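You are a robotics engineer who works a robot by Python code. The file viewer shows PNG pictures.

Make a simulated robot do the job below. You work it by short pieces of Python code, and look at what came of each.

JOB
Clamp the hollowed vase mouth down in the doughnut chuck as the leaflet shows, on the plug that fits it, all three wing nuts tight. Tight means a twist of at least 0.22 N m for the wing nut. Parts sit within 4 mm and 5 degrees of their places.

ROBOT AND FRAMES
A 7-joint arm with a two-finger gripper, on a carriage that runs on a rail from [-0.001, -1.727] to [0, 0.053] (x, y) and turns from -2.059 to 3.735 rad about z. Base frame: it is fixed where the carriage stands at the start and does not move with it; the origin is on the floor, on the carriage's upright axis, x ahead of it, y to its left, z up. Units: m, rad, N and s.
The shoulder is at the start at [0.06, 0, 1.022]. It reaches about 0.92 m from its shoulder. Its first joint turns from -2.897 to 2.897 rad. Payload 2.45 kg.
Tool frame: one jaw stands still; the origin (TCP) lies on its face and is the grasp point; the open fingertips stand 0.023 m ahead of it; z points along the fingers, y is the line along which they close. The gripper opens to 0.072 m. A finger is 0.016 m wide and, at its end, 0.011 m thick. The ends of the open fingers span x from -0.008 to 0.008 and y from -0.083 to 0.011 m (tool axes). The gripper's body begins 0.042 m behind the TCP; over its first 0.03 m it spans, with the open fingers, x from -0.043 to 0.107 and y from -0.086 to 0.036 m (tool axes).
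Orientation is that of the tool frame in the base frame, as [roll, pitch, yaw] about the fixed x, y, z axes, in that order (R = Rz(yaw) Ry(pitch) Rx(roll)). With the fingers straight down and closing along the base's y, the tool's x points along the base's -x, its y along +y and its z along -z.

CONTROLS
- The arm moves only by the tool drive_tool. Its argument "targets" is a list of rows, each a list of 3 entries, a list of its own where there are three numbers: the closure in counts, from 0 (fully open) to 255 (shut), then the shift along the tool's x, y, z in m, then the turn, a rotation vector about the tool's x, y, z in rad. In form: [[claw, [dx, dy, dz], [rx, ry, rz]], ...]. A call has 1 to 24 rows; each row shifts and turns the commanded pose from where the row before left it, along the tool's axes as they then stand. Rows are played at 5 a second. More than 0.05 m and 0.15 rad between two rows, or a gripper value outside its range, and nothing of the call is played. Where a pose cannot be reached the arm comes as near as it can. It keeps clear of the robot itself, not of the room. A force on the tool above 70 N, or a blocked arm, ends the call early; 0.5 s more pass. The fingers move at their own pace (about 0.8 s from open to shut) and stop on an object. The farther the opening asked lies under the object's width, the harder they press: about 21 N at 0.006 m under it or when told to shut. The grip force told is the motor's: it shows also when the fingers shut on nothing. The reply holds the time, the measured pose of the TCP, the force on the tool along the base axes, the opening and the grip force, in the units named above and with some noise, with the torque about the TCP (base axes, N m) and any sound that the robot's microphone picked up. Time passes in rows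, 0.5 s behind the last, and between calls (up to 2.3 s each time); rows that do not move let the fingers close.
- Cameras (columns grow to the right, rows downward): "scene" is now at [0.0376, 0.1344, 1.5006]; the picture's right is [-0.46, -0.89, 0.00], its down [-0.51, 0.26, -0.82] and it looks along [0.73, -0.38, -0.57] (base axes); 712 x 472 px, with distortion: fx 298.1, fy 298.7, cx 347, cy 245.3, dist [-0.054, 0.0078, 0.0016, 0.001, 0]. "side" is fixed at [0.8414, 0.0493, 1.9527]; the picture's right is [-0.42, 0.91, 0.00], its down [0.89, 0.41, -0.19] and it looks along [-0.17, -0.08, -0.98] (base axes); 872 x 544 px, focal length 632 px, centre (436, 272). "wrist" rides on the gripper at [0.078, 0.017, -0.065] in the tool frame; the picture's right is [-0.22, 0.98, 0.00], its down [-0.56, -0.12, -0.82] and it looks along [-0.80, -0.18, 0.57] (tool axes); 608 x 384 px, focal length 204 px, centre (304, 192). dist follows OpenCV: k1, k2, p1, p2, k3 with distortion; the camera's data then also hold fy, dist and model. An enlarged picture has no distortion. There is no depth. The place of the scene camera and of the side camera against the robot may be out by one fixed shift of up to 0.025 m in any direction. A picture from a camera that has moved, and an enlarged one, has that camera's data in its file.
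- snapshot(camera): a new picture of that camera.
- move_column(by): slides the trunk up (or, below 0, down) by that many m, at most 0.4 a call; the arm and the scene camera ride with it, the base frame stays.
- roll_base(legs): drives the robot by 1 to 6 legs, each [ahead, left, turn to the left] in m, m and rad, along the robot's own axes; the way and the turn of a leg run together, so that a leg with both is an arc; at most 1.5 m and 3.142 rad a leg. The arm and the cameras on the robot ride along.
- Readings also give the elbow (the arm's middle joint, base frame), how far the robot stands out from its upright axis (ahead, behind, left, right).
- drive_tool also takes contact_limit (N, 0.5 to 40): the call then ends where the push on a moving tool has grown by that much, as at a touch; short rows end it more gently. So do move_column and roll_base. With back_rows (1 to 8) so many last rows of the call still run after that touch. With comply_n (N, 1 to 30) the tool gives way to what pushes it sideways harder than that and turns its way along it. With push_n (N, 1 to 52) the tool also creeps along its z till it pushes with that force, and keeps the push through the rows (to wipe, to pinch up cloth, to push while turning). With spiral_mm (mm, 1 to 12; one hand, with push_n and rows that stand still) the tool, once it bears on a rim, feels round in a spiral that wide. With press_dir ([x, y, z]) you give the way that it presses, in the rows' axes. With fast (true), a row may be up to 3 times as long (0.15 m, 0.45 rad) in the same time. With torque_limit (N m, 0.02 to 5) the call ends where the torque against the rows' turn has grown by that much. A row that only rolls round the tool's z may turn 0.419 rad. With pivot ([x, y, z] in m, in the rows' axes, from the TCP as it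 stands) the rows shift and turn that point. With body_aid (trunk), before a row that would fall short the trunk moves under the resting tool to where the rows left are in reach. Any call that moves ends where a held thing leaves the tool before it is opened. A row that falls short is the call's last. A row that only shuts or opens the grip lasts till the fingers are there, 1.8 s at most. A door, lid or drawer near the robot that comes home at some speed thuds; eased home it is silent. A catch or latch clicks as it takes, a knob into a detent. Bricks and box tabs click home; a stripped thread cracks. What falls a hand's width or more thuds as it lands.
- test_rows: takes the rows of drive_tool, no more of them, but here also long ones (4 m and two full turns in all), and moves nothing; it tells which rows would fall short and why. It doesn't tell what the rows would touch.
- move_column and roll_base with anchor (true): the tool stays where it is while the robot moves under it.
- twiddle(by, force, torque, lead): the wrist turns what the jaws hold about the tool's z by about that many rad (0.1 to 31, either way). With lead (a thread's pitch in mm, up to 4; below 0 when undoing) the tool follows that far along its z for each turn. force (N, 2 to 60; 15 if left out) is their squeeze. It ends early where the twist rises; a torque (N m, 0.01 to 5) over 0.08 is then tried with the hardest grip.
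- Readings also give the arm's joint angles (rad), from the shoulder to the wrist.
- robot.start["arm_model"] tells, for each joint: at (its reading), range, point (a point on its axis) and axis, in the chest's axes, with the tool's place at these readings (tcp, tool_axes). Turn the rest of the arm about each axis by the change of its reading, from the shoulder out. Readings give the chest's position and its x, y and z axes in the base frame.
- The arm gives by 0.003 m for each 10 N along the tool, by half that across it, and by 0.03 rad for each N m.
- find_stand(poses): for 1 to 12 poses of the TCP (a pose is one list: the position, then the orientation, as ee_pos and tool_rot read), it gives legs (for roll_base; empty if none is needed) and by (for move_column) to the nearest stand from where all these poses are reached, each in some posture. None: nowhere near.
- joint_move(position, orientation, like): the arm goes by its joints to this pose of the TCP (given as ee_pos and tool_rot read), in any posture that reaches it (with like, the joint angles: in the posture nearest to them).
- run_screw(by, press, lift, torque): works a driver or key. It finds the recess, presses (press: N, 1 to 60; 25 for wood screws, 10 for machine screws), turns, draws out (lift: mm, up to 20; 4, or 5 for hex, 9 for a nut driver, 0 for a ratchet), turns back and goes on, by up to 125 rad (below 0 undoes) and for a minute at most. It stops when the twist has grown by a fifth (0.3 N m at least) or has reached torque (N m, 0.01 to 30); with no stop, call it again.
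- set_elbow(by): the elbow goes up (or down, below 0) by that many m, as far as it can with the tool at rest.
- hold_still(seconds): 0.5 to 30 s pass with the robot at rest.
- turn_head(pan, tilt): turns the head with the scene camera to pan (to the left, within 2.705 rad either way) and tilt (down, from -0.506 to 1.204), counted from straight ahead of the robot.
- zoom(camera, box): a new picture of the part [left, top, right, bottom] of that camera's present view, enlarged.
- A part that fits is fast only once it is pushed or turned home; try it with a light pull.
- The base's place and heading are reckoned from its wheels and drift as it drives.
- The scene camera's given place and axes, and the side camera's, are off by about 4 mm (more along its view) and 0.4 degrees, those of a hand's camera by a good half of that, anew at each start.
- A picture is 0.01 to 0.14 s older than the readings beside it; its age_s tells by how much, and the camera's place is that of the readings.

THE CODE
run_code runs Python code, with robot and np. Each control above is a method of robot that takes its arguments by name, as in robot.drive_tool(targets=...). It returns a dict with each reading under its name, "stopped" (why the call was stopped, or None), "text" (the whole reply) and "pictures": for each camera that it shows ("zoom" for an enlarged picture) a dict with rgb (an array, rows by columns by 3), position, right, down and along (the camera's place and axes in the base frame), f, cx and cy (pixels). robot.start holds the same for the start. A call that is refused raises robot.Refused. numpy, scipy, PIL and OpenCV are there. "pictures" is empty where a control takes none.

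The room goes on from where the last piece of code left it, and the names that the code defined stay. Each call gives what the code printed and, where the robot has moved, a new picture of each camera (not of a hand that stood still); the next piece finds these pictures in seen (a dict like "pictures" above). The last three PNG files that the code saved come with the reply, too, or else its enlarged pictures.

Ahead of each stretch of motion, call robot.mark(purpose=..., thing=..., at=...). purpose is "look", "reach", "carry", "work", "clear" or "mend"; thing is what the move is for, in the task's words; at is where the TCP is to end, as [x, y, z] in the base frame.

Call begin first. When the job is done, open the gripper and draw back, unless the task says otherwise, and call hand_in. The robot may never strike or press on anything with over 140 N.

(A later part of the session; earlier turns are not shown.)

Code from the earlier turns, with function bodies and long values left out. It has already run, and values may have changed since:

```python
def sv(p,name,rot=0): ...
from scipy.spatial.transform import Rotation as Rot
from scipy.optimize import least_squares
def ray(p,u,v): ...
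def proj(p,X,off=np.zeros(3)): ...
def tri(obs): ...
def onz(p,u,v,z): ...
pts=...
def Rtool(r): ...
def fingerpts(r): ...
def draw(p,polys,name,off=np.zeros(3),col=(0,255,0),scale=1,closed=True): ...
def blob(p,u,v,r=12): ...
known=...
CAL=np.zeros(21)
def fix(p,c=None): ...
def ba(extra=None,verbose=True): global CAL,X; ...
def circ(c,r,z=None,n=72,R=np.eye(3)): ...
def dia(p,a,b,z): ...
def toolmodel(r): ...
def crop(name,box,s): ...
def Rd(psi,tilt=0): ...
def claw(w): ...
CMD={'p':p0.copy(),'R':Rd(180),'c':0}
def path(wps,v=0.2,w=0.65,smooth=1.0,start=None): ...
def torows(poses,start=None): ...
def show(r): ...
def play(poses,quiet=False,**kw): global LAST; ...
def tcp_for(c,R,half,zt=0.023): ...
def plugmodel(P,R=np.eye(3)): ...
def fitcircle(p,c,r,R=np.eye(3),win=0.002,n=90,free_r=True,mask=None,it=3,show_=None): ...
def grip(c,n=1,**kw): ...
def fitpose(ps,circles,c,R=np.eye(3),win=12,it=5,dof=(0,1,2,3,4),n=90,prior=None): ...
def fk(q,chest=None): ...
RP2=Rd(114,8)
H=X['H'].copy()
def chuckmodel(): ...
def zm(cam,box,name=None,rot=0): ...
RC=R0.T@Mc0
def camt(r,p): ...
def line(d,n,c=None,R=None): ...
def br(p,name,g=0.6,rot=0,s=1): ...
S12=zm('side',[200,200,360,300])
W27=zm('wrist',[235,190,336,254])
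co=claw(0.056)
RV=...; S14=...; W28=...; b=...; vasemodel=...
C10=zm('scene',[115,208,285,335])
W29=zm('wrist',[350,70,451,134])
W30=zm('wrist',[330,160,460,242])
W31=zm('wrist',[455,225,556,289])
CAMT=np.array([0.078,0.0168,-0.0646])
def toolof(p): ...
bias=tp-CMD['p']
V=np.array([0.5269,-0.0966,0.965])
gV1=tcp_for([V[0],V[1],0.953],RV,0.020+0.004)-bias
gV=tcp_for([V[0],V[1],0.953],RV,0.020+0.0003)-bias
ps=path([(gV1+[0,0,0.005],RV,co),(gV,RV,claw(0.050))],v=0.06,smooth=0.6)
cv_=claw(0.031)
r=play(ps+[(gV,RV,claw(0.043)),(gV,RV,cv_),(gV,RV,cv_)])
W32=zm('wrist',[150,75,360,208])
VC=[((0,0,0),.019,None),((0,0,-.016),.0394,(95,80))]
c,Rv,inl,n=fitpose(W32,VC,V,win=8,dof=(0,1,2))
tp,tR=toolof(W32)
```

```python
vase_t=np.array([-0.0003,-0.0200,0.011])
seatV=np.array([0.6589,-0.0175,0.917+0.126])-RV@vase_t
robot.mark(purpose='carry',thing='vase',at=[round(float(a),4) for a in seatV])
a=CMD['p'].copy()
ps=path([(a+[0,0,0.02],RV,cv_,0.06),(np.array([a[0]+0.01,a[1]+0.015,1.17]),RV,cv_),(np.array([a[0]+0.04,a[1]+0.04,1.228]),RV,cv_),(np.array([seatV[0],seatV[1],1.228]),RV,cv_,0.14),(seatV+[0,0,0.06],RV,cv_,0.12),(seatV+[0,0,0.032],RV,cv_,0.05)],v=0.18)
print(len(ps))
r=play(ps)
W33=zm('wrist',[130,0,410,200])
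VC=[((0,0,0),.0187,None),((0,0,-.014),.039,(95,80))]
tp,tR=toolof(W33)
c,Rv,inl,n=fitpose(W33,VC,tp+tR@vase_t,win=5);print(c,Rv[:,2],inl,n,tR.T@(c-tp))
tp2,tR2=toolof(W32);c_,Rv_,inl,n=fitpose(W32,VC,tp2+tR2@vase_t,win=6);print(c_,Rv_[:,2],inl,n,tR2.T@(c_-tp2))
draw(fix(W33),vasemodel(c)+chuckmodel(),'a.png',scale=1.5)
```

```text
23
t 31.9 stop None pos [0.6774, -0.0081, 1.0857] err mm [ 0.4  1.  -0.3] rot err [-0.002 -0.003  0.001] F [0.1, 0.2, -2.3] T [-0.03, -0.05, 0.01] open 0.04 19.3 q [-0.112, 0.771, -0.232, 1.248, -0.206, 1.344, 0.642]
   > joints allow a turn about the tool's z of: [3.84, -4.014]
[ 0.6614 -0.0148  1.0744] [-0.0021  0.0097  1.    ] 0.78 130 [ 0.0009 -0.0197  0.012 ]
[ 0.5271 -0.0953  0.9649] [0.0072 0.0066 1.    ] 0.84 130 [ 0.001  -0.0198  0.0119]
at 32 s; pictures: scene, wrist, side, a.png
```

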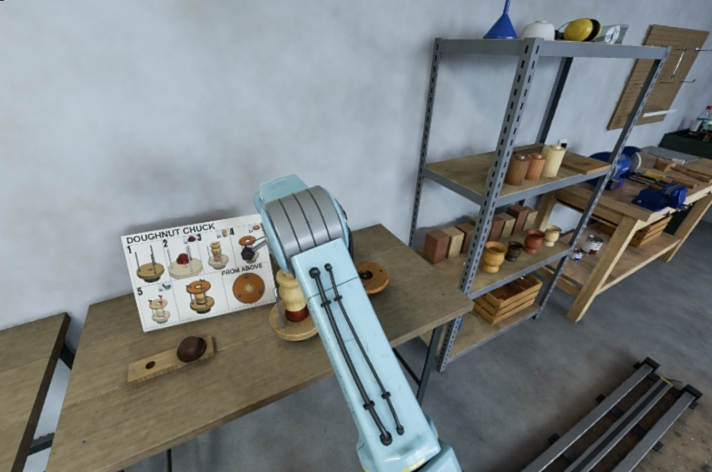

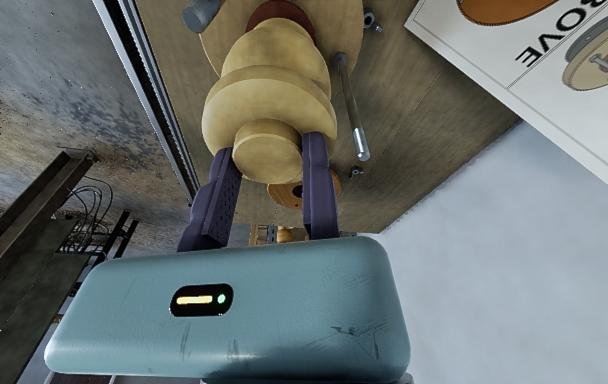

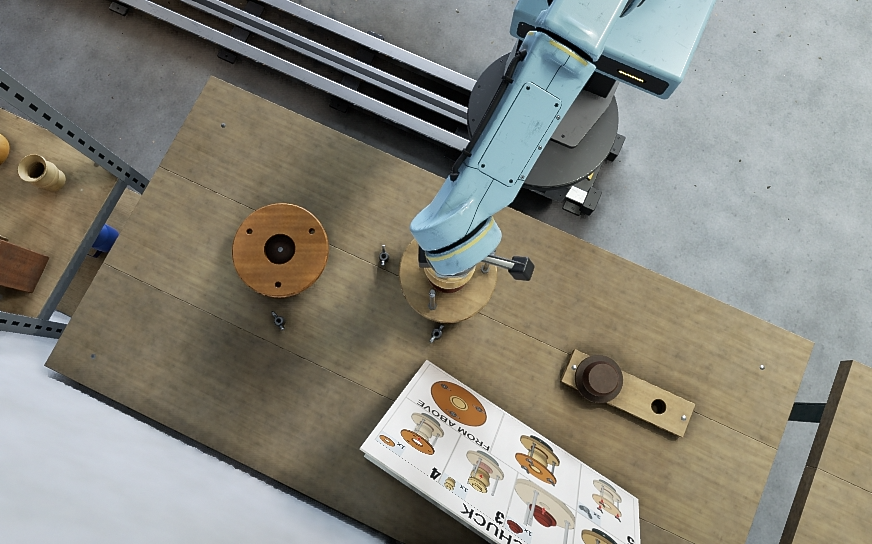

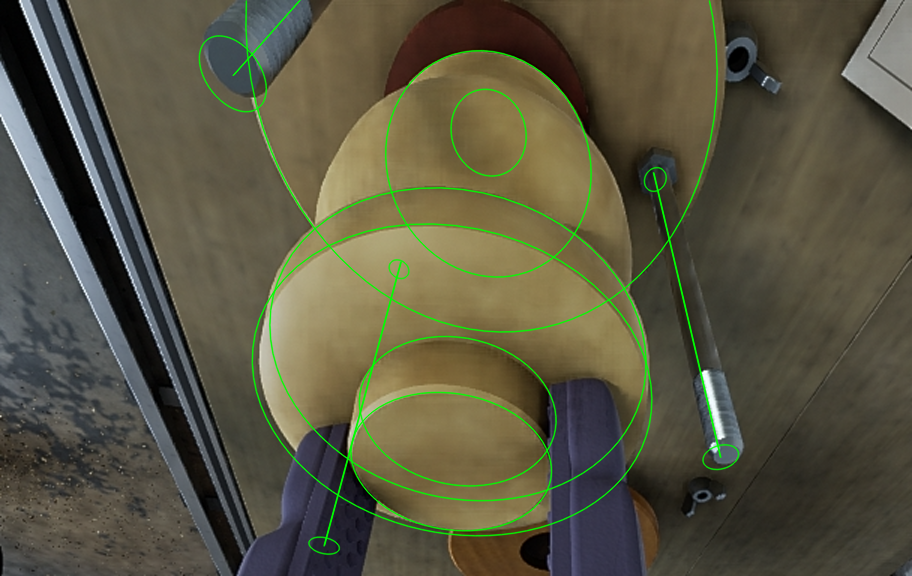

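```python
W34=zm('wrist',[150,0,251,64]);W35=zm('wrist',[310,120,411,184]);W36=zm('wrist',[310,5,411,69]);W37=zm('wrist',[255,155,356,219])
cB,rB_,i1=fitcircle(W34,onz(fix(W33),227/1.5,69/1.5,1.057),.003,win=.0005);cC,rC_,i2=fitcircle(W35,onz(fix(W33),726/1.5,455/1.5,1.057),.003,win=.0005)
print(cB-X['B'],rB_,i1,cC-X['C'],rC_,i2)
pts['B'].append((W34,*proj(fix(W34),cB)[0]));pts['C'].append((W35,*proj(fix(W35),cC)[0]))
off=((cB-X['B'])+(cC-X['C']))/2
d=np.array([0.6589,-0.0175,0])+off-np.array([c[0],c[1],0]);d[2]=0;print(d)
d=np.clip(d,-0.002,0.002)
a=CMD['p']+d
ps=[(a+[0,0,-z],RV,cv_) for z in (0.002,0.006,0.011,0.016,0.021,0.025,0.028,0.030,0.032,0.0335,0.035,0.0365)]
r=play(ps,contact_limit=6)
C11=zm('scene',[235,260,354,339]);br(C11,'a.png',s=1.5,g=0.8)
```

```text
[ 0.0002  0.0011 -0.    ] 0.00305 0.86 [ 0.0011  0.001  -0.    ] 0.00303 0.94
[-0.0019 -0.0016  0.    ]
t 34.6 stop stopped in row 11: the force on the tool changed by as much as was asked; the commanded pose now lies on the row's line, as far along as the tool got pos [0.6752, -0.01, 1.056] err mm [0.  0.7 6.5] rot err [-0.002 -0.003 -0.001] F [-0.2, 0.3, -2.6] T [0.02, -0.04, 0.03] open 0.04 19.2 q [-0.108, 0.794, -0.227, 1.3, -0.166, 1.251, 0.665]
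   > joints allow a turn about the tool's z of: [3.84, -4.189]
   > stopped in row 11: the force on the tool changed by as much as was asked; the commanded pose now lies on the row's line, as far along as the tool got
at 35 s; pictures: scene, wrist, side, a.png
```

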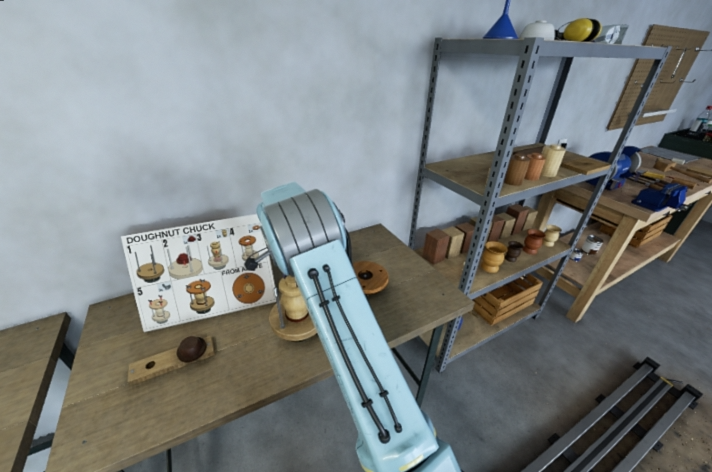

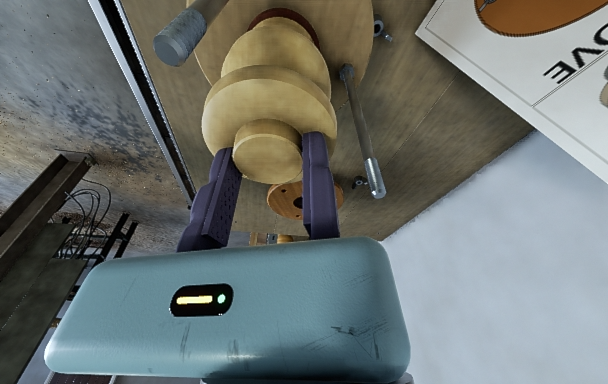

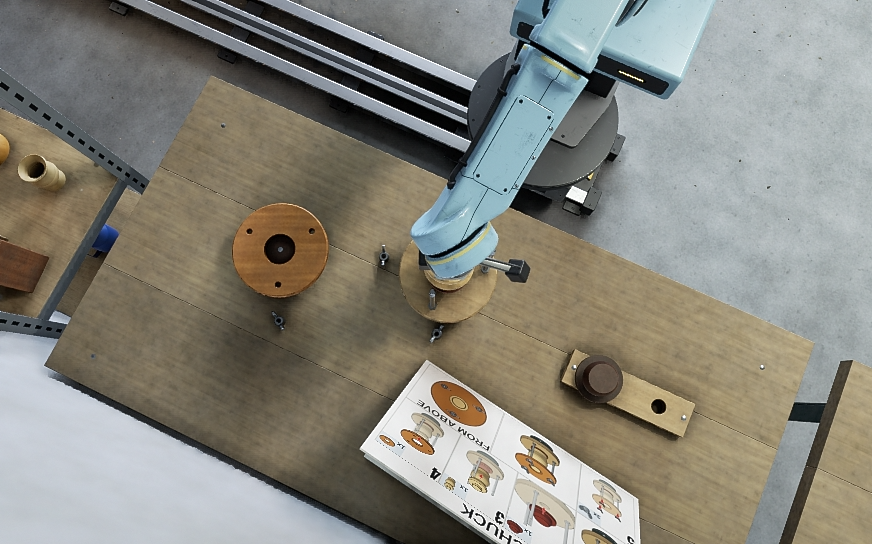

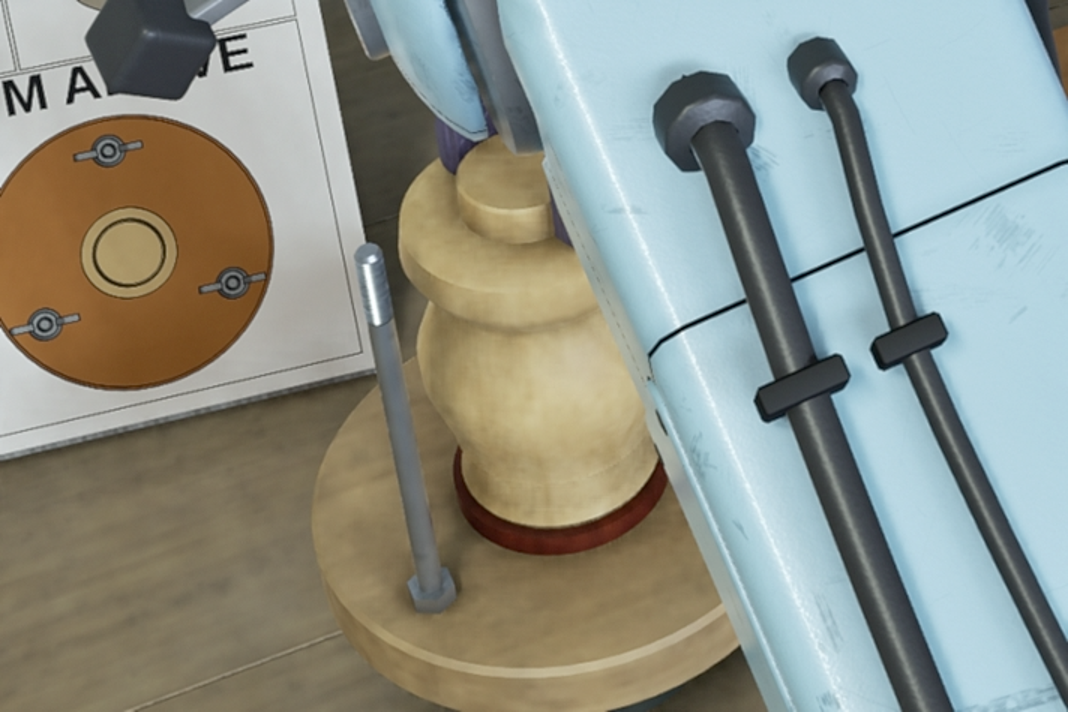

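```python
CMD['R']=RV;CMD['p']=np.array([a[0],a[1],1.056])
def addc(name,p,guess,r,win=.0006):
    c,rr,inl=fitcircle(p,guess,r,win=win);uv=proj(fix(p),c)[0]
    print(name,c,rr,inl)
    if inl>0.6: pts.setdefault(name,[]).append((p,*uv))
    return c
W38=zm('wrist',[130,10,231,74]);W39=zm('wrist',[325,155,426,219]);W40=zm('wrist',[330,0,431,64])
wV=seen['wrist'];wV['cam']='wrist'
addc('B',W38,onz(fix(wV),169,50,1.057),.003);addc('C',W39,onz(fix(wV),380.5,194.5,1.057),.003)
addc('n1',W29,onz(fix(W29),341.5/1.5,411/1.5,.851),.0042)
pts['n3'].append((W30,797/1.5,184/1.5))
for k,(u,v) in {'h1':(237,259),'h3':(614,322.5),'h2':(237.5,455.5),'hc':(361,351),'hs':(355.5,339)}.items(): pts[k].append((W30,u/1.5,v/1.5))
pts['h1'].append((W27,608-519/1.5,384-226.5/1.5));pts['hs'].append((W27,608-298/1.5,384-189.5/1.5))
addc('n2',W36,onz(fix(W33),738/1.5,60/1.5,.851),.0042,win=.001)
addc('n3',W35,onz(fix(W33),702/1.5,496/1.5,.851),.0042,win=.0015)
br(W31,'a.png',s=1.5);br(W36,'b.png',s=1.5);br(W39,'c.png',s=1.5)
```

```text
B [0.6299 0.0385 1.057 ] 0.00349 0.66
C [ 0.7225 -0.0165  1.057 ] 0.00301 0.94
n1 [ 0.6704 -0.1365  0.851 ] 0.00428 1.0
n2 [0.7549 0.0083 0.851 ] 0.00428 1.0
n3 [ 0.85   -0.2494  0.851 ] 0.00405 0.86
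at 35 s; pictures: a.png, b.png, c.png
```

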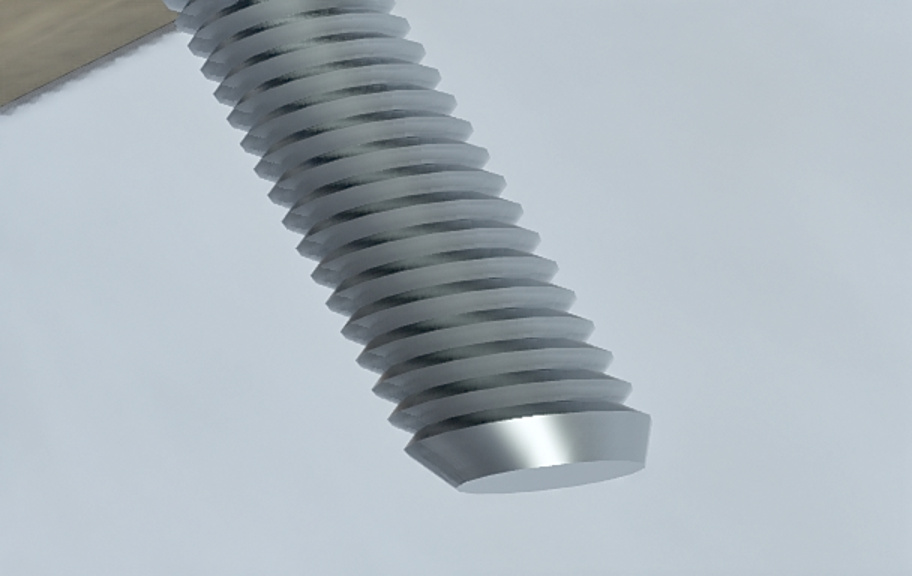

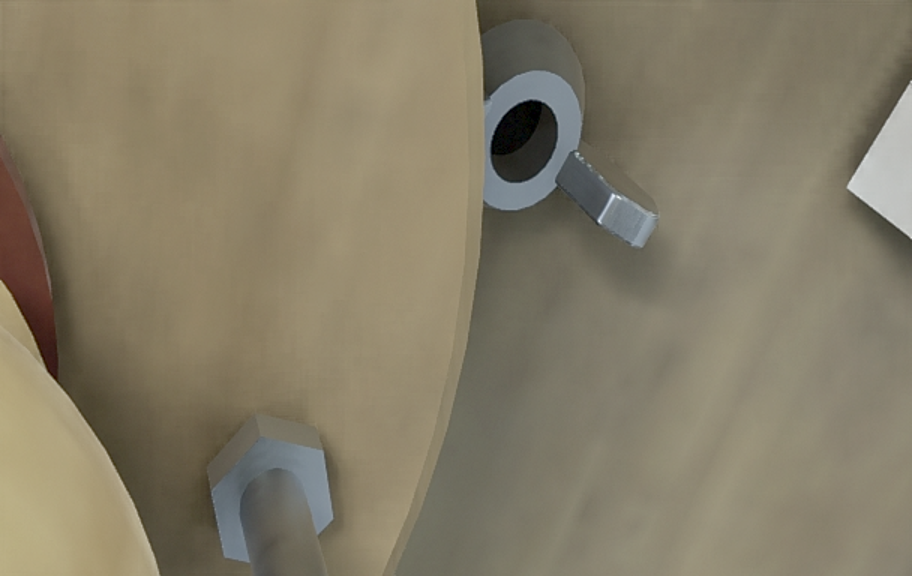

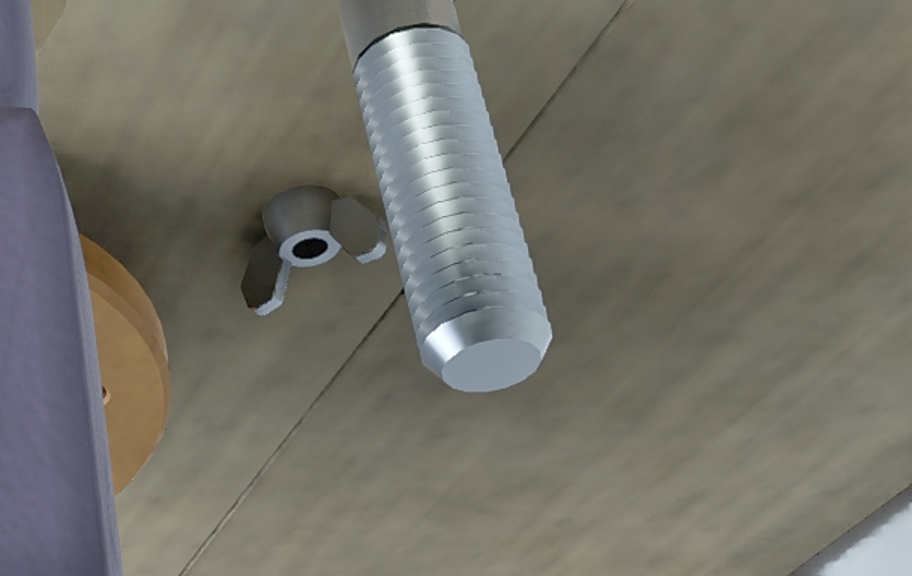

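```python
pts['B']=[o for o in pts['B'] if o[0] is not W38]
pts['A'].append((W31,552/1.5,476.5/1.5));pts['n3'].append((W39,310/1.5,248/1.5))
POSE={}
def gkey(p): return (p['cam'],)+tuple(np.round(p['position'],4))
def fix(p,c=None,pose=None):
    c=CAL if c is None else c
    M=np.stack([p['right'],p['down'],p['along']],1);q=dict(p)
    i={'side':3,'scene':9,'wrist':15}[p['cam']]
    e=(POSE if pose is None else pose).get(gkey(p),np.zeros(6))
    q['position']=p['position']+M@c[i:i+3]+(c[:3] if i<15 else 0)+e[:3]
    M=Rot.from_rotvec(e[3:]).as_matrix()@M@Rot.from_rotvec(c[i+3:i+6]).as_matrix()
    q['right'],q['down'],q['along']=M.T
    return q
def ba(verbose=True):
    global CAL,X,POSE
    names=[k for k in pts if len(pts[k])>1]
    G=sorted({gkey(p) for k in names for p,_,_ in pts[k] if p['cam']=='wrist'})
    x0=np.r_[CAL,np.zeros(6*len(G)),np.concatenate([tri([(fix(p),u,v) for p,u,v in pts[k]])[0] for k in names])];m=21+6*len(G)
    sig=np.r_[[.012]*3,.003,.003,.005,[.005]*3,.003,.003,.005,[.005]*3,.0015,.0015,.0025,[.003]*3,([.0007]*3+[.0015]*3)*len(G)]
    def res(x,rep=False):
        c=x[:21];pose=dict(zip(G,x[21:m].reshape(-1,6)));P=dict(zip(names,x[m:].reshape(-1,3)));r=[x[:m]/sig];cache={}
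        def one(p,u,v,Q,s0,nm,po=pose):
            key=(id(p),len(po))
            if key not in cache: cache[key]=fix(p,c,po)
            q=cache[key];d=(Q-q['position'])@q['along']
            e=(proj(q,Q)[0]-[u,v])*d/p['f']
            if rep and np.linalg.norm(e)>0.0007: print('  res',nm,p['cam'],e*1000)
            return e/np.hypot(s0,0.8*d/p['f'])
        for k in names:
            for p,u,v in pts[k]: r.append(one(p,u,v,P[k],0.0002,k))
        for p,u,v,Q in known: r.append(one(p,u,v,Q,0.0008,'known',{}))
        r.append(np.array([P['A'][2]-P['B'][2],P['A'][2]-P['C'][2],P['t1'][2]-P['t2'][2],P['r1'][2]-P['r2'][2],P['n1'][2]-P['n2'][2],P['n1'][2]-P['n3'][2],P['h1'][2]-P['h2'][2],P['h1'][2]-P['h3'][2],*((P['A']+P['B']+P['C'])/3-P['H'])[:2],*(P['A']-P['Ab'])[:2],*(P['B']-P['Bb'])[:2],*(P['C']-P['Cb'])[:2]])/0.0001)
        return np.concatenate(r)
    s=least_squares(res,x0,loss='soft_l1',x_scale=0.002)
    CAL=s.x[:21];X=dict(zip(names,s.x[m:].reshape(-1,3)));POSE=dict(zip(G,s.x[21:m].reshape(-1,6)))
    if verbose:
        res(s.x,True);print('cost',s.cost);print(CAL.reshape(-1,3))
        for k in G: print(np.array(k[1:]),POSE[k])
        for k in names: print(k,X[k])
ba()
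# pitch from right-hand silhouette crests
def heightonrod(p,u,v,A):
    o,d=ray(fix(p),u,v);t=(A[:2]-o[:2])@d[:2]/(d[:2]@d[:2]);return (o+t*d)[2]
hs_=[heightonrod(W31,u/1.5,v/1.5,X['A']) for u,v in ((632,386),(613,356),(594,325),(576,295),(558,266),(540,237),(523,209),(505,182),(489,154),(473,127),(457,100),(441,75),(425,49),(410,24))]
print(np.diff(hs_).mean())
```

```text
res V wrist [0.168  0.8938]
  res V scene [0.1161 1.2308]
  res D wrist [1.4972 1.2524]
  res n1 wrist [ 0.9511 -0.3072]
  res known scene [ 0.2827 -0.774 ]
cost 30.292895248939878
[[ 0.0084 -0.0046 -0.0077]
 [ 0.001   0.0006  0.0007]
 [ 0.0039  0.0027 -0.0041]
 [ 0.0011 -0.0005  0.0023]
 [ 0.0026 -0.0038  0.0017]
 [-0.0002  0.0013 -0.0007]
 [ 0.0049  0.0022  0.0047]]
[0.3548 0.1916 1.2801] [-0.      0.0003  0.0004  0.      0.0008  0.0006]
[ 0.535  -0.0069  1.0735] [ 0.0001 -0.0001 -0.0009  0.0009 -0.0007  0.    ]
[0.6589 0.0828 0.9952] [-0.0002 -0.      0.     -0.0001  0.0001 -0.0002]
[0.6601 0.0832 1.0752] [ 0.0005 -0.0001 -0.0001  0.0007  0.0006  0.0001]
[0.6611 0.0683 1.1193] [-0.0003 -0.0003  0.0001  0.0002 -0.0001  0.0002]
[0.6618 0.2115 0.9959] [-0.     -0.      0.0005 -0.0007 -0.0001  0.0003]
[0.663  0.0705 1.1509] [-0.0003 -0.      0.0001 -0.0013 -0.0009 -0.0013]
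A [ 0.6281 -0.0701  1.0574]
B [0.6278 0.0368 1.0574]
C [ 0.7212 -0.0165  1.0574]
H [ 0.659  -0.0166  0.9097]
V [ 0.5268 -0.0952  0.966 ]
P [0.6671 0.1113 0.8838]
r1 [0.7089 0.2427 0.8584]
r2 [0.7086 0.4424 0.8584]
rh [0.7085 0.3976 0.8573]
D [0.7088 0.2883 0.8893]
led [0.4103 0.1564 1.2736]
t1 [0.5688 0.5421 0.8405]
t2 [ 0.5697 -0.5165  0.8405]
Ab [ 0.6281 -0.0701  0.9154]
Bb [0.6278 0.0368 0.9157]
Cb [ 0.7212 -0.0165  0.9154]
h1 [ 0.6884 -0.2608  0.8886]
h2 [ 0.7337 -0.358   0.8886]
h3 [ 0.7951 -0.2702  0.8885]
hc [ 0.7397 -0.2967  0.8878]
hs [ 0.7393 -0.2964  0.8841]
n3 [ 0.8493 -0.2508  0.8517]
n1 [ 0.6694 -0.136   0.8517]
n2 [0.7545 0.0072 0.8517]
-0.0012389374719540354
at 35 s; pictures: none, as the robot has not moved
```

```python
RC0=(X['h1']+X['h2']+X['h3'])/3;print(RC0,[ (round(np.degrees(np.arctan2(*(X[k]-RC0)[1::-1])),2),round(np.linalg.norm(X[k]-RC0),4)) for k in ('h1','h2','h3')],[ (round(np.degrees(np.arctan2(*(X[k]-X['H'])[1::-1])),2),round(np.linalg.norm((X[k]-X['H'])[:2]),4)) for k in 'ABC'])
print(fitcircle(S12,RC0,.027,win=.0006),fitcircle(S12,RC0,.080,win=.0007),fitcircle(S12,RC0-[0,0,.0055],.0235,win=.001),fitcircle(S12,X['h3'],.0056,win=.0004),fitcircle(S12,X['h3']-[0,0,.001],.0048,win=.0004))
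def ringmodel(c,R=np.eye(3),ang=25.3):
    L=[circ(c+R@np.array([0,0,dz]),rr,R=R) for rr,dz in((.027,0),(.080,0),(.082,-.002),(.082,-.014))]
    for k in range(3):
        a=np.radians(ang+120*k);L.append(circ(c+R@np.array([np.cos(a),np.sin(a),0])*.062,.0056,R=R))
    return L
m=ringmodel(RC0)+[circ(RC0-[0,0,.0055],.0235)]
def drawb(p,m,name,s=1.5,g=0.6,**k):
    q=fix(p);q['rgb']=(255*(p['rgb']/255.)**g).astype(np.uint8);draw(q,m,name,scale=s,**k)
drawb(W27,m,'a.png',2);drawb(W30,m,'b.png',2);drawb(W37,m,'c.png',2)
```

```text
[ 0.7391 -0.2963  0.8886] [(np.float64(145.0), np.float64(0.0619)), (np.float64(-94.95), np.float64(0.0619)), (np.float64(25.02), np.float64(0.0618))] [(np.float64(-120.04), np.float64(0.0618)), (np.float64(120.27), np.float64(0.0619)), (np.float64(0.11), np.float64(0.0622))]
(array([ 0.7394, -0.2965,  0.8886]), np.float64(0.02687), np.float64(0.98)) (array([ 0.7394, -0.2965,  0.8886]), np.float64(0.0799), np.float64(0.98)) (array([ 0.7397, -0.2954,  0.8831]), np.float64(0.02405), np.float64(0.92)) (array([ 0.7951, -0.2701,  0.8885]), np.float64(0.0053), np.float64(0.78)) (array([ 0.7955, -0.2703,  0.8875]), np.float64(0.00499), np.float64(0.97))
at 35 s; pictures: a.png, b.png, c.png
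```

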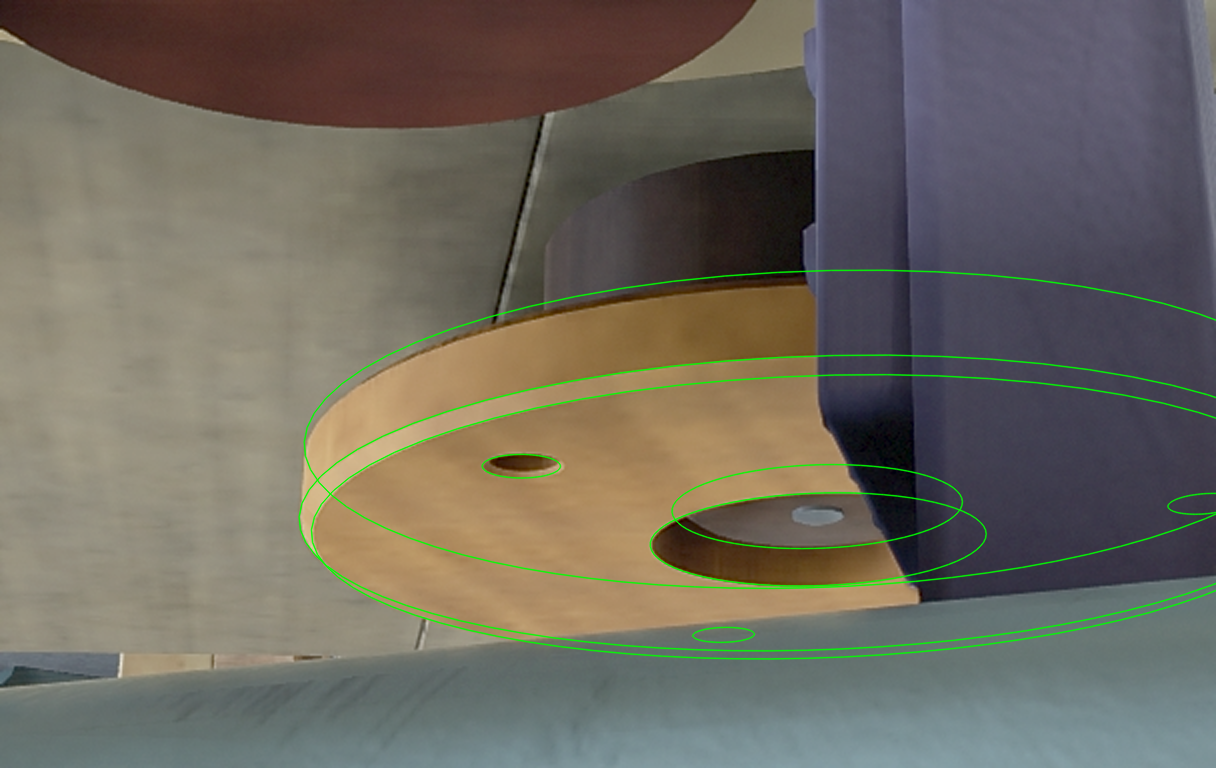

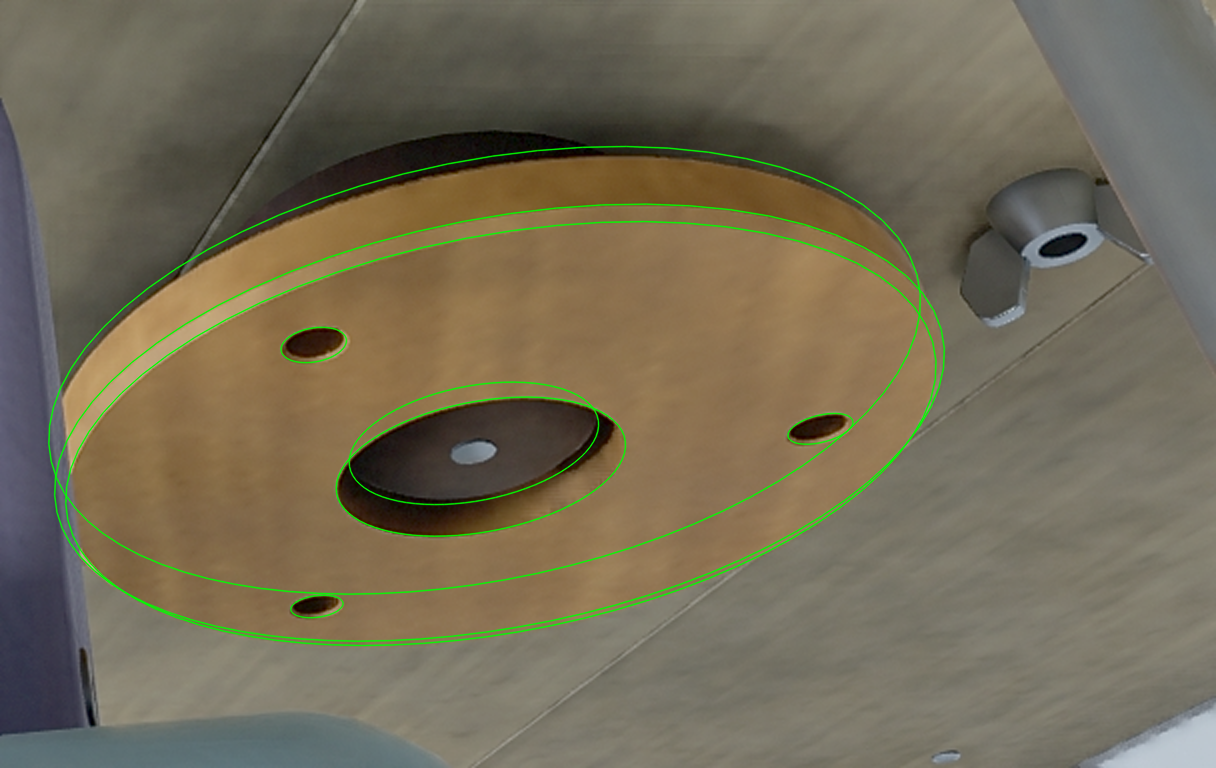

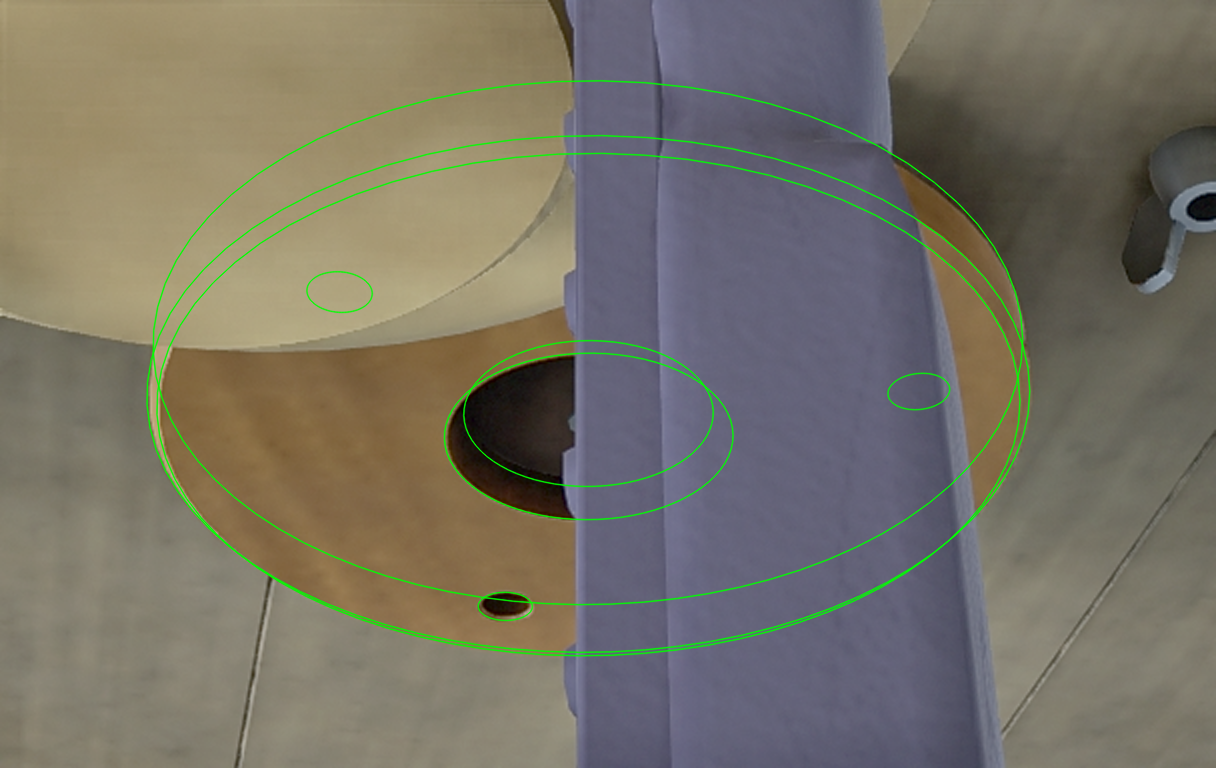

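```python
RC0=np.array([0.7394,-0.2965,0.8886]);RR=Rd(80)
gR0=RC0+RR@[0,-0.022,0]+[0,0,0.023]
cf=claw(0.069)
robot.mark(purpose='clear',thing='vase',at=[0.678,-0.01,1.10])
a=CMD['p']+[0,0,-0.0007];b=a+RV@[0,0.003,0]+[0,0,0.002];c50=claw(0.049)
ps=[(a,RV,cv_),(a,RV,c50),(a+RV@[0,0.001,0],RV,c50),(b,RV,c50)]
ps2=path([(np.array([b[0],b[1],1.105]),RV,c50,0.12),(np.array([0.688,-0.13,1.105]),Rd(102),cf),(gR0+[0,0.005,0.06],RR,cf),(gR0+[0,0,0.02],RR,cf,0.1),(gR0+[0,0,0.012],RR,cf,0.03)],v=0.2,start={'p':b,'R':RV,'c':c50})
print(len(ps2),robot.test_rows(targets=torows(ps+ps2))['text'])
r=play(ps+ps2[:3])
robot.mark(purpose='reach',thing='doughnut ring',at=[round(float(a),4) for a in gR0-[0,0,.0055]])
ps2=path([(np.array([b[0],b[1]-0.005,1.105]),RV,c50,0.12),(np.array([0.688,-0.13,1.105]),Rd(102),cf),(gR0+[0,0.005,0.06],RR,cf),(gR0+[0,0,0.02],RR,cf,0.1),(gR0+[0,0,0.012],RR,cf,0.03)],v=0.2)
if not r['stopped']: r=play(ps2)
W41=zm('wrist',[40,0,460,265]);drawb(W41,ringmodel(RC0)+[circ(RC0-[0,0,.006],.024)],'a.png',g=0.8)
S15=zm('side',[380,205,525,330],'b.png');print(fitcircle(S15,[*X['H'][:2],1.044],.0187,win=.001))
```

```text
17 every row is in reach
t 36.7 stop None pos [0.6797, -0.0126, 1.0929] err mm [ 1.5 -0.4  3. ] rot err [-0.003 -0.001 -0.002] F [-0.2, -0.1, -0.5] T [0.02, 0.0, 0.01] open 0.0489 0.0 q [-0.106, 0.773, -0.236, 1.222, -0.215, 1.377, 0.635]
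   > joints allow a turn about the tool's z of: [3.84, -4.014]
t 40.0 stop None pos [0.7193, -0.2939, 0.9237] err mm [ 1.6 -1.2  0.1] rot err [-0.004 -0.003 -0.001] F [-0.3, 0.1, -0.6] T [0.0, 0.02, 0.01] open 0.0683 0.0 q [0.332, 1.316, -0.333, 0.595, -0.098, 1.492, 0.789]
   > joints allow a turn about the tool's z of: [2.443, -4.014]
(array([ 0.6585, -0.0167,  1.044 ]), np.float64(0.01916), np.float64(0.78))
at 40 s; pictures: scene, wrist, side, a.png, b.png
```

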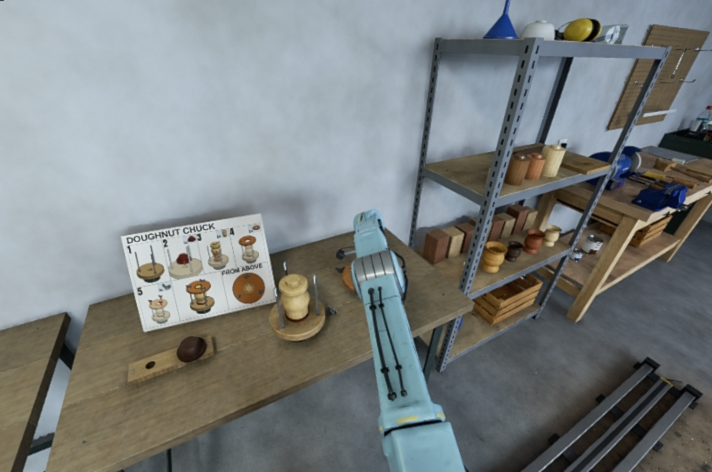

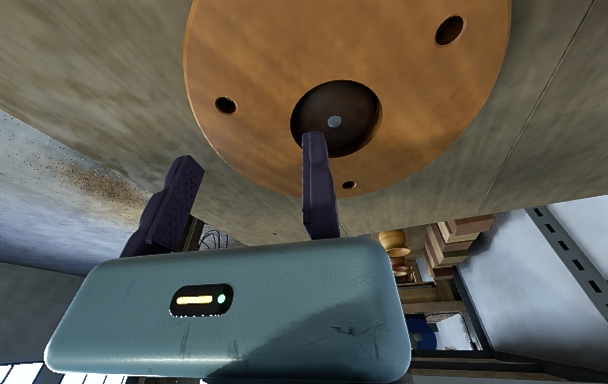

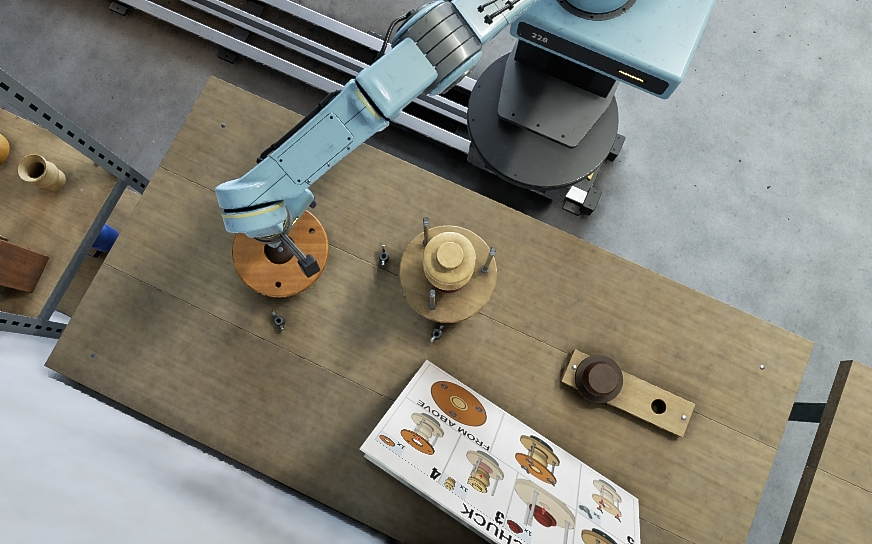

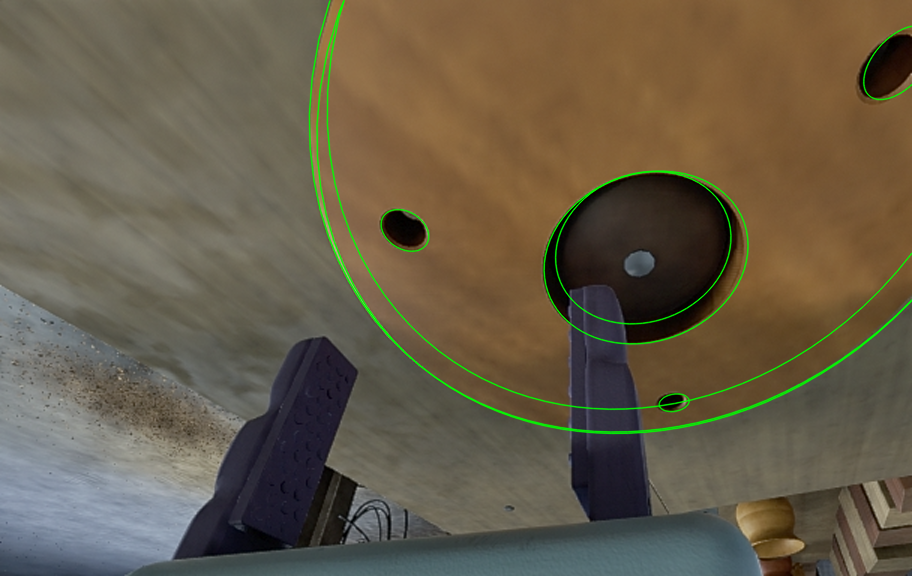

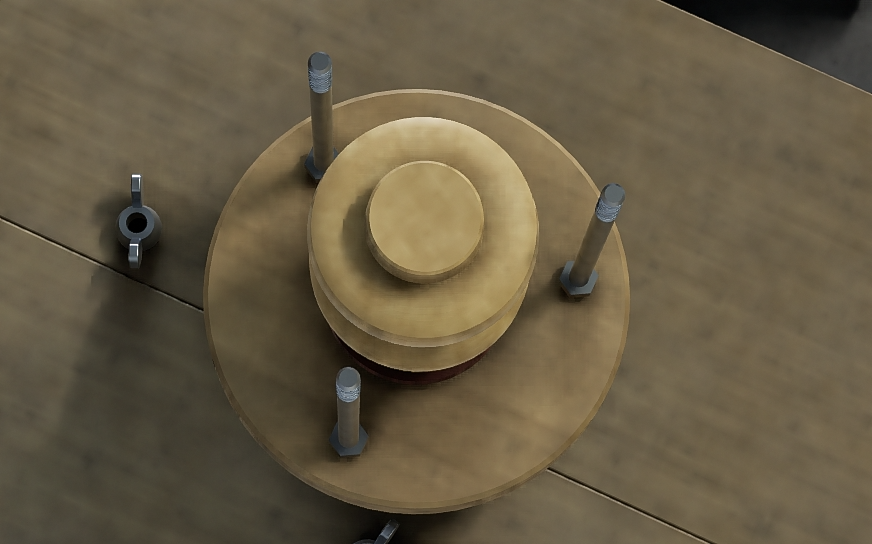

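```python
RG=[((0,0,0),.0269,None),((0,0,-.002),.082,(180,50))]+[((.062*np.cos(a),.062*np.sin(a),-.0004),.005,None) for a in np.radians([25,145,265])]
W42=zm('wrist',[160,0,530,234])
c,Rr,inl,n=fitpose(W42,RG,RC0,win=5);tp,tR=toolof(W42);print(c,Rot.from_matrix(Rr).as_rotvec(),inl,n,'in tool',tR.T@(c-tp))
ct=tR.T@(c-tp)
d=RR@(ct-np.array([0,0.0248,ct[2]]));print(d)
a=CMD['p']+d;dz=ct[2]-0.023
ps=[(a+RR@[0,yy,0]+[0,0,-z],RR,cc) for z,yy,cc in ((0.003,.002,cf),(0.007,.0015,cf),(dz-0.002,.001,claw(.066)),(dz+0.001,.0005,claw(.063)),(dz+0.0035,0,claw(.063)),(dz+0.005,0,claw(.063)),(dz+0.0065,0,claw(.063)))]
r=play(ps+[ps[-1]]*2,contact_limit=6)
W43=zm('wrist',[160,0,530,234])
c,Rr,inl,n=fitpose(W43,RG,RC0,win=5);tp,tR=toolof(W43);print(c,Rot.from_matrix(Rr).as_rotvec(),inl,n,'in tool',tR.T@(c-tp))
drawb(W43,ringmodel(c,Rr,25),'a.png',g=0.7)
```

```text
[ 0.7385 -0.297   0.8873] [-0.0038  0.0031 -0.    ] 0.93 381 in tool [-0.0011  0.0185  0.0361]
[-0.0063  0.      0.    ]
t 42.4 stop stopped in row 9: the force on the tool changed by as much as was asked; the commanded pose now lies on the row's line, as far along as the tool got pos [0.712, -0.2935, 0.9073] err mm [ 0.6 -0.8  3.3] rot err [-0.002 -0.005 -0.001] F [0.1, 0.1, -0.4] T [-0.01, -0.01, 0.03] open 0.0628 0.1 q [0.326, 1.299, -0.321, 0.691, -0.063, 1.396, 0.805]
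   > mean force: [2.15, -1.51, 4.9]
   > joints allow a turn about the tool's z of: [2.443, -4.014]
   > stopped in row 9: the force on the tool changed by as much as was asked; the commanded pose now lies on the row's line, as far along as the tool got
[ 0.7393 -0.2965  0.8876] [-0.0039 -0.0006 -0.    ] 0.89 384 in tool [-0.      0.0259  0.0195]
at 42 s; pictures: scene, wrist, side, a.png
```

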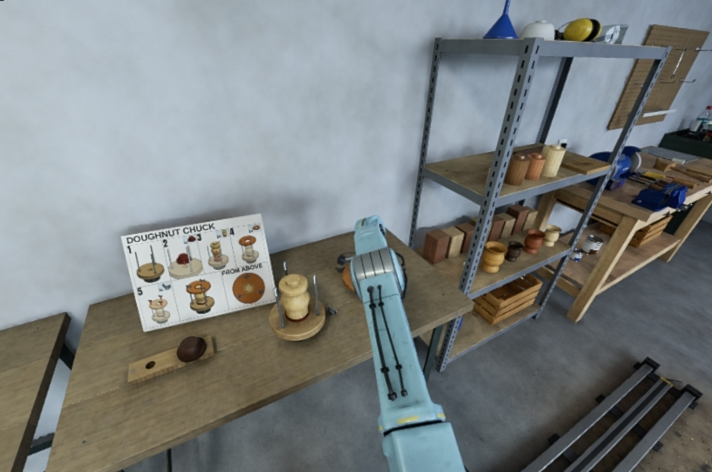

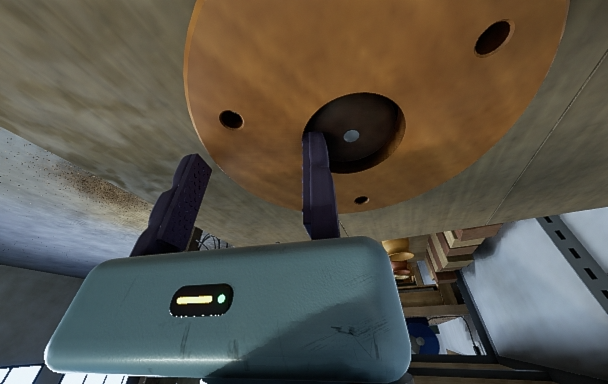

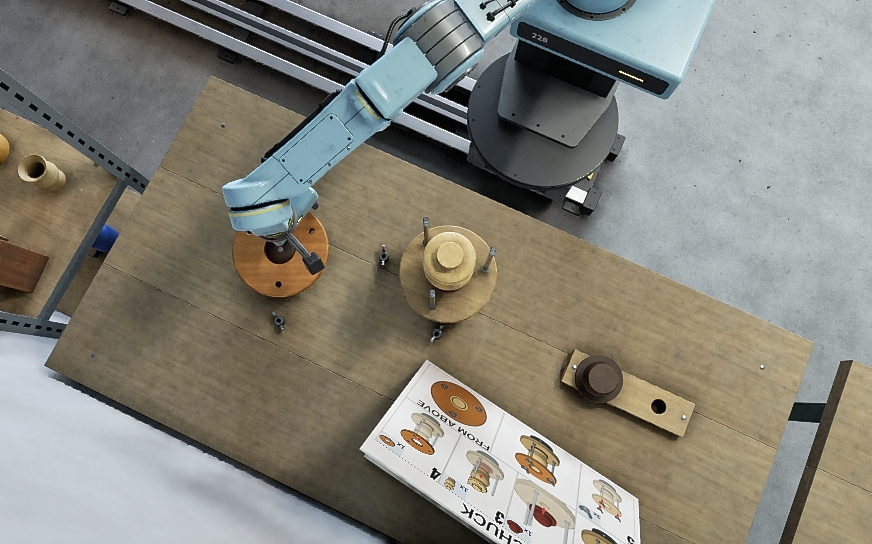

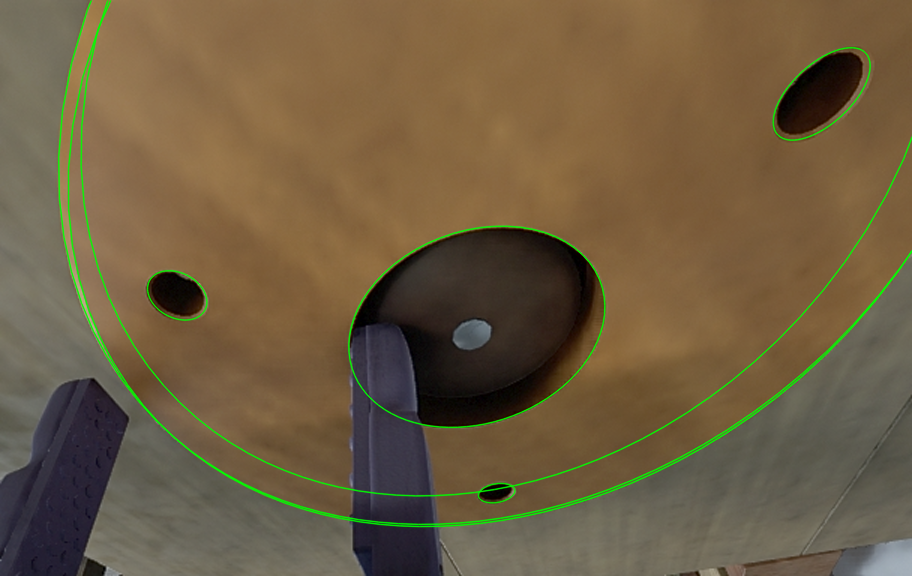

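```python
CMD['R']=RR;CMD['p']=np.array([a[0],a[1],0.9072])
W44=zm('wrist',[275,100,376,164]);rr_={'ee_pos':tp,'tool_rot':Rot.from_matrix(tR).as_euler('xyz'),'opening':0.0628}
drawb(W44,ringmodel(c,Rr,25)+list(fingerpts(rr_))+[circ(c-[0,0,.006],.0235)],'a.png',g=0.5,s=2)
br(W44,'b.png',g=0.45,s=2)
W45=zm('wrist',[145,130,246,194]);drawb(W45,ringmodel(c,Rr,25)+list(fingerpts(rr_)),'c.png',g=0.5,s=2)
W46=zm('wrist',[285,85,425,180])
for dz_ in (.004,.005,.006): print(dz_,fitcircle(W46,c-[0,0,dz_],.0232,win=.0012),fitcircle(W46,c-[0,0,dz_],.004,win=.0012))
```

```text
0.004 (array([ 0.7393, -0.2956,  0.8836]), np.float64(0.02366), np.float64(0.68)) (array([ 0.7397, -0.2969,  0.8836]), np.float64(0.00414), np.float64(1.0))
0.005 (array([ 0.7392, -0.2954,  0.8826]), np.float64(0.02298), np.float64(0.56)) (array([ 0.7397, -0.2977,  0.8826]), np.float64(0.00419), np.float64(1.0))
0.006 (array([ 0.7398, -0.2954,  0.8816]), np.float64(0.02347), np.float64(0.71)) (array([ 0.7396, -0.2986,  0.8816]), np.float64(0.00423), np.float64(1.0))
at 42 s; pictures: a.png, b.png, c.png
```

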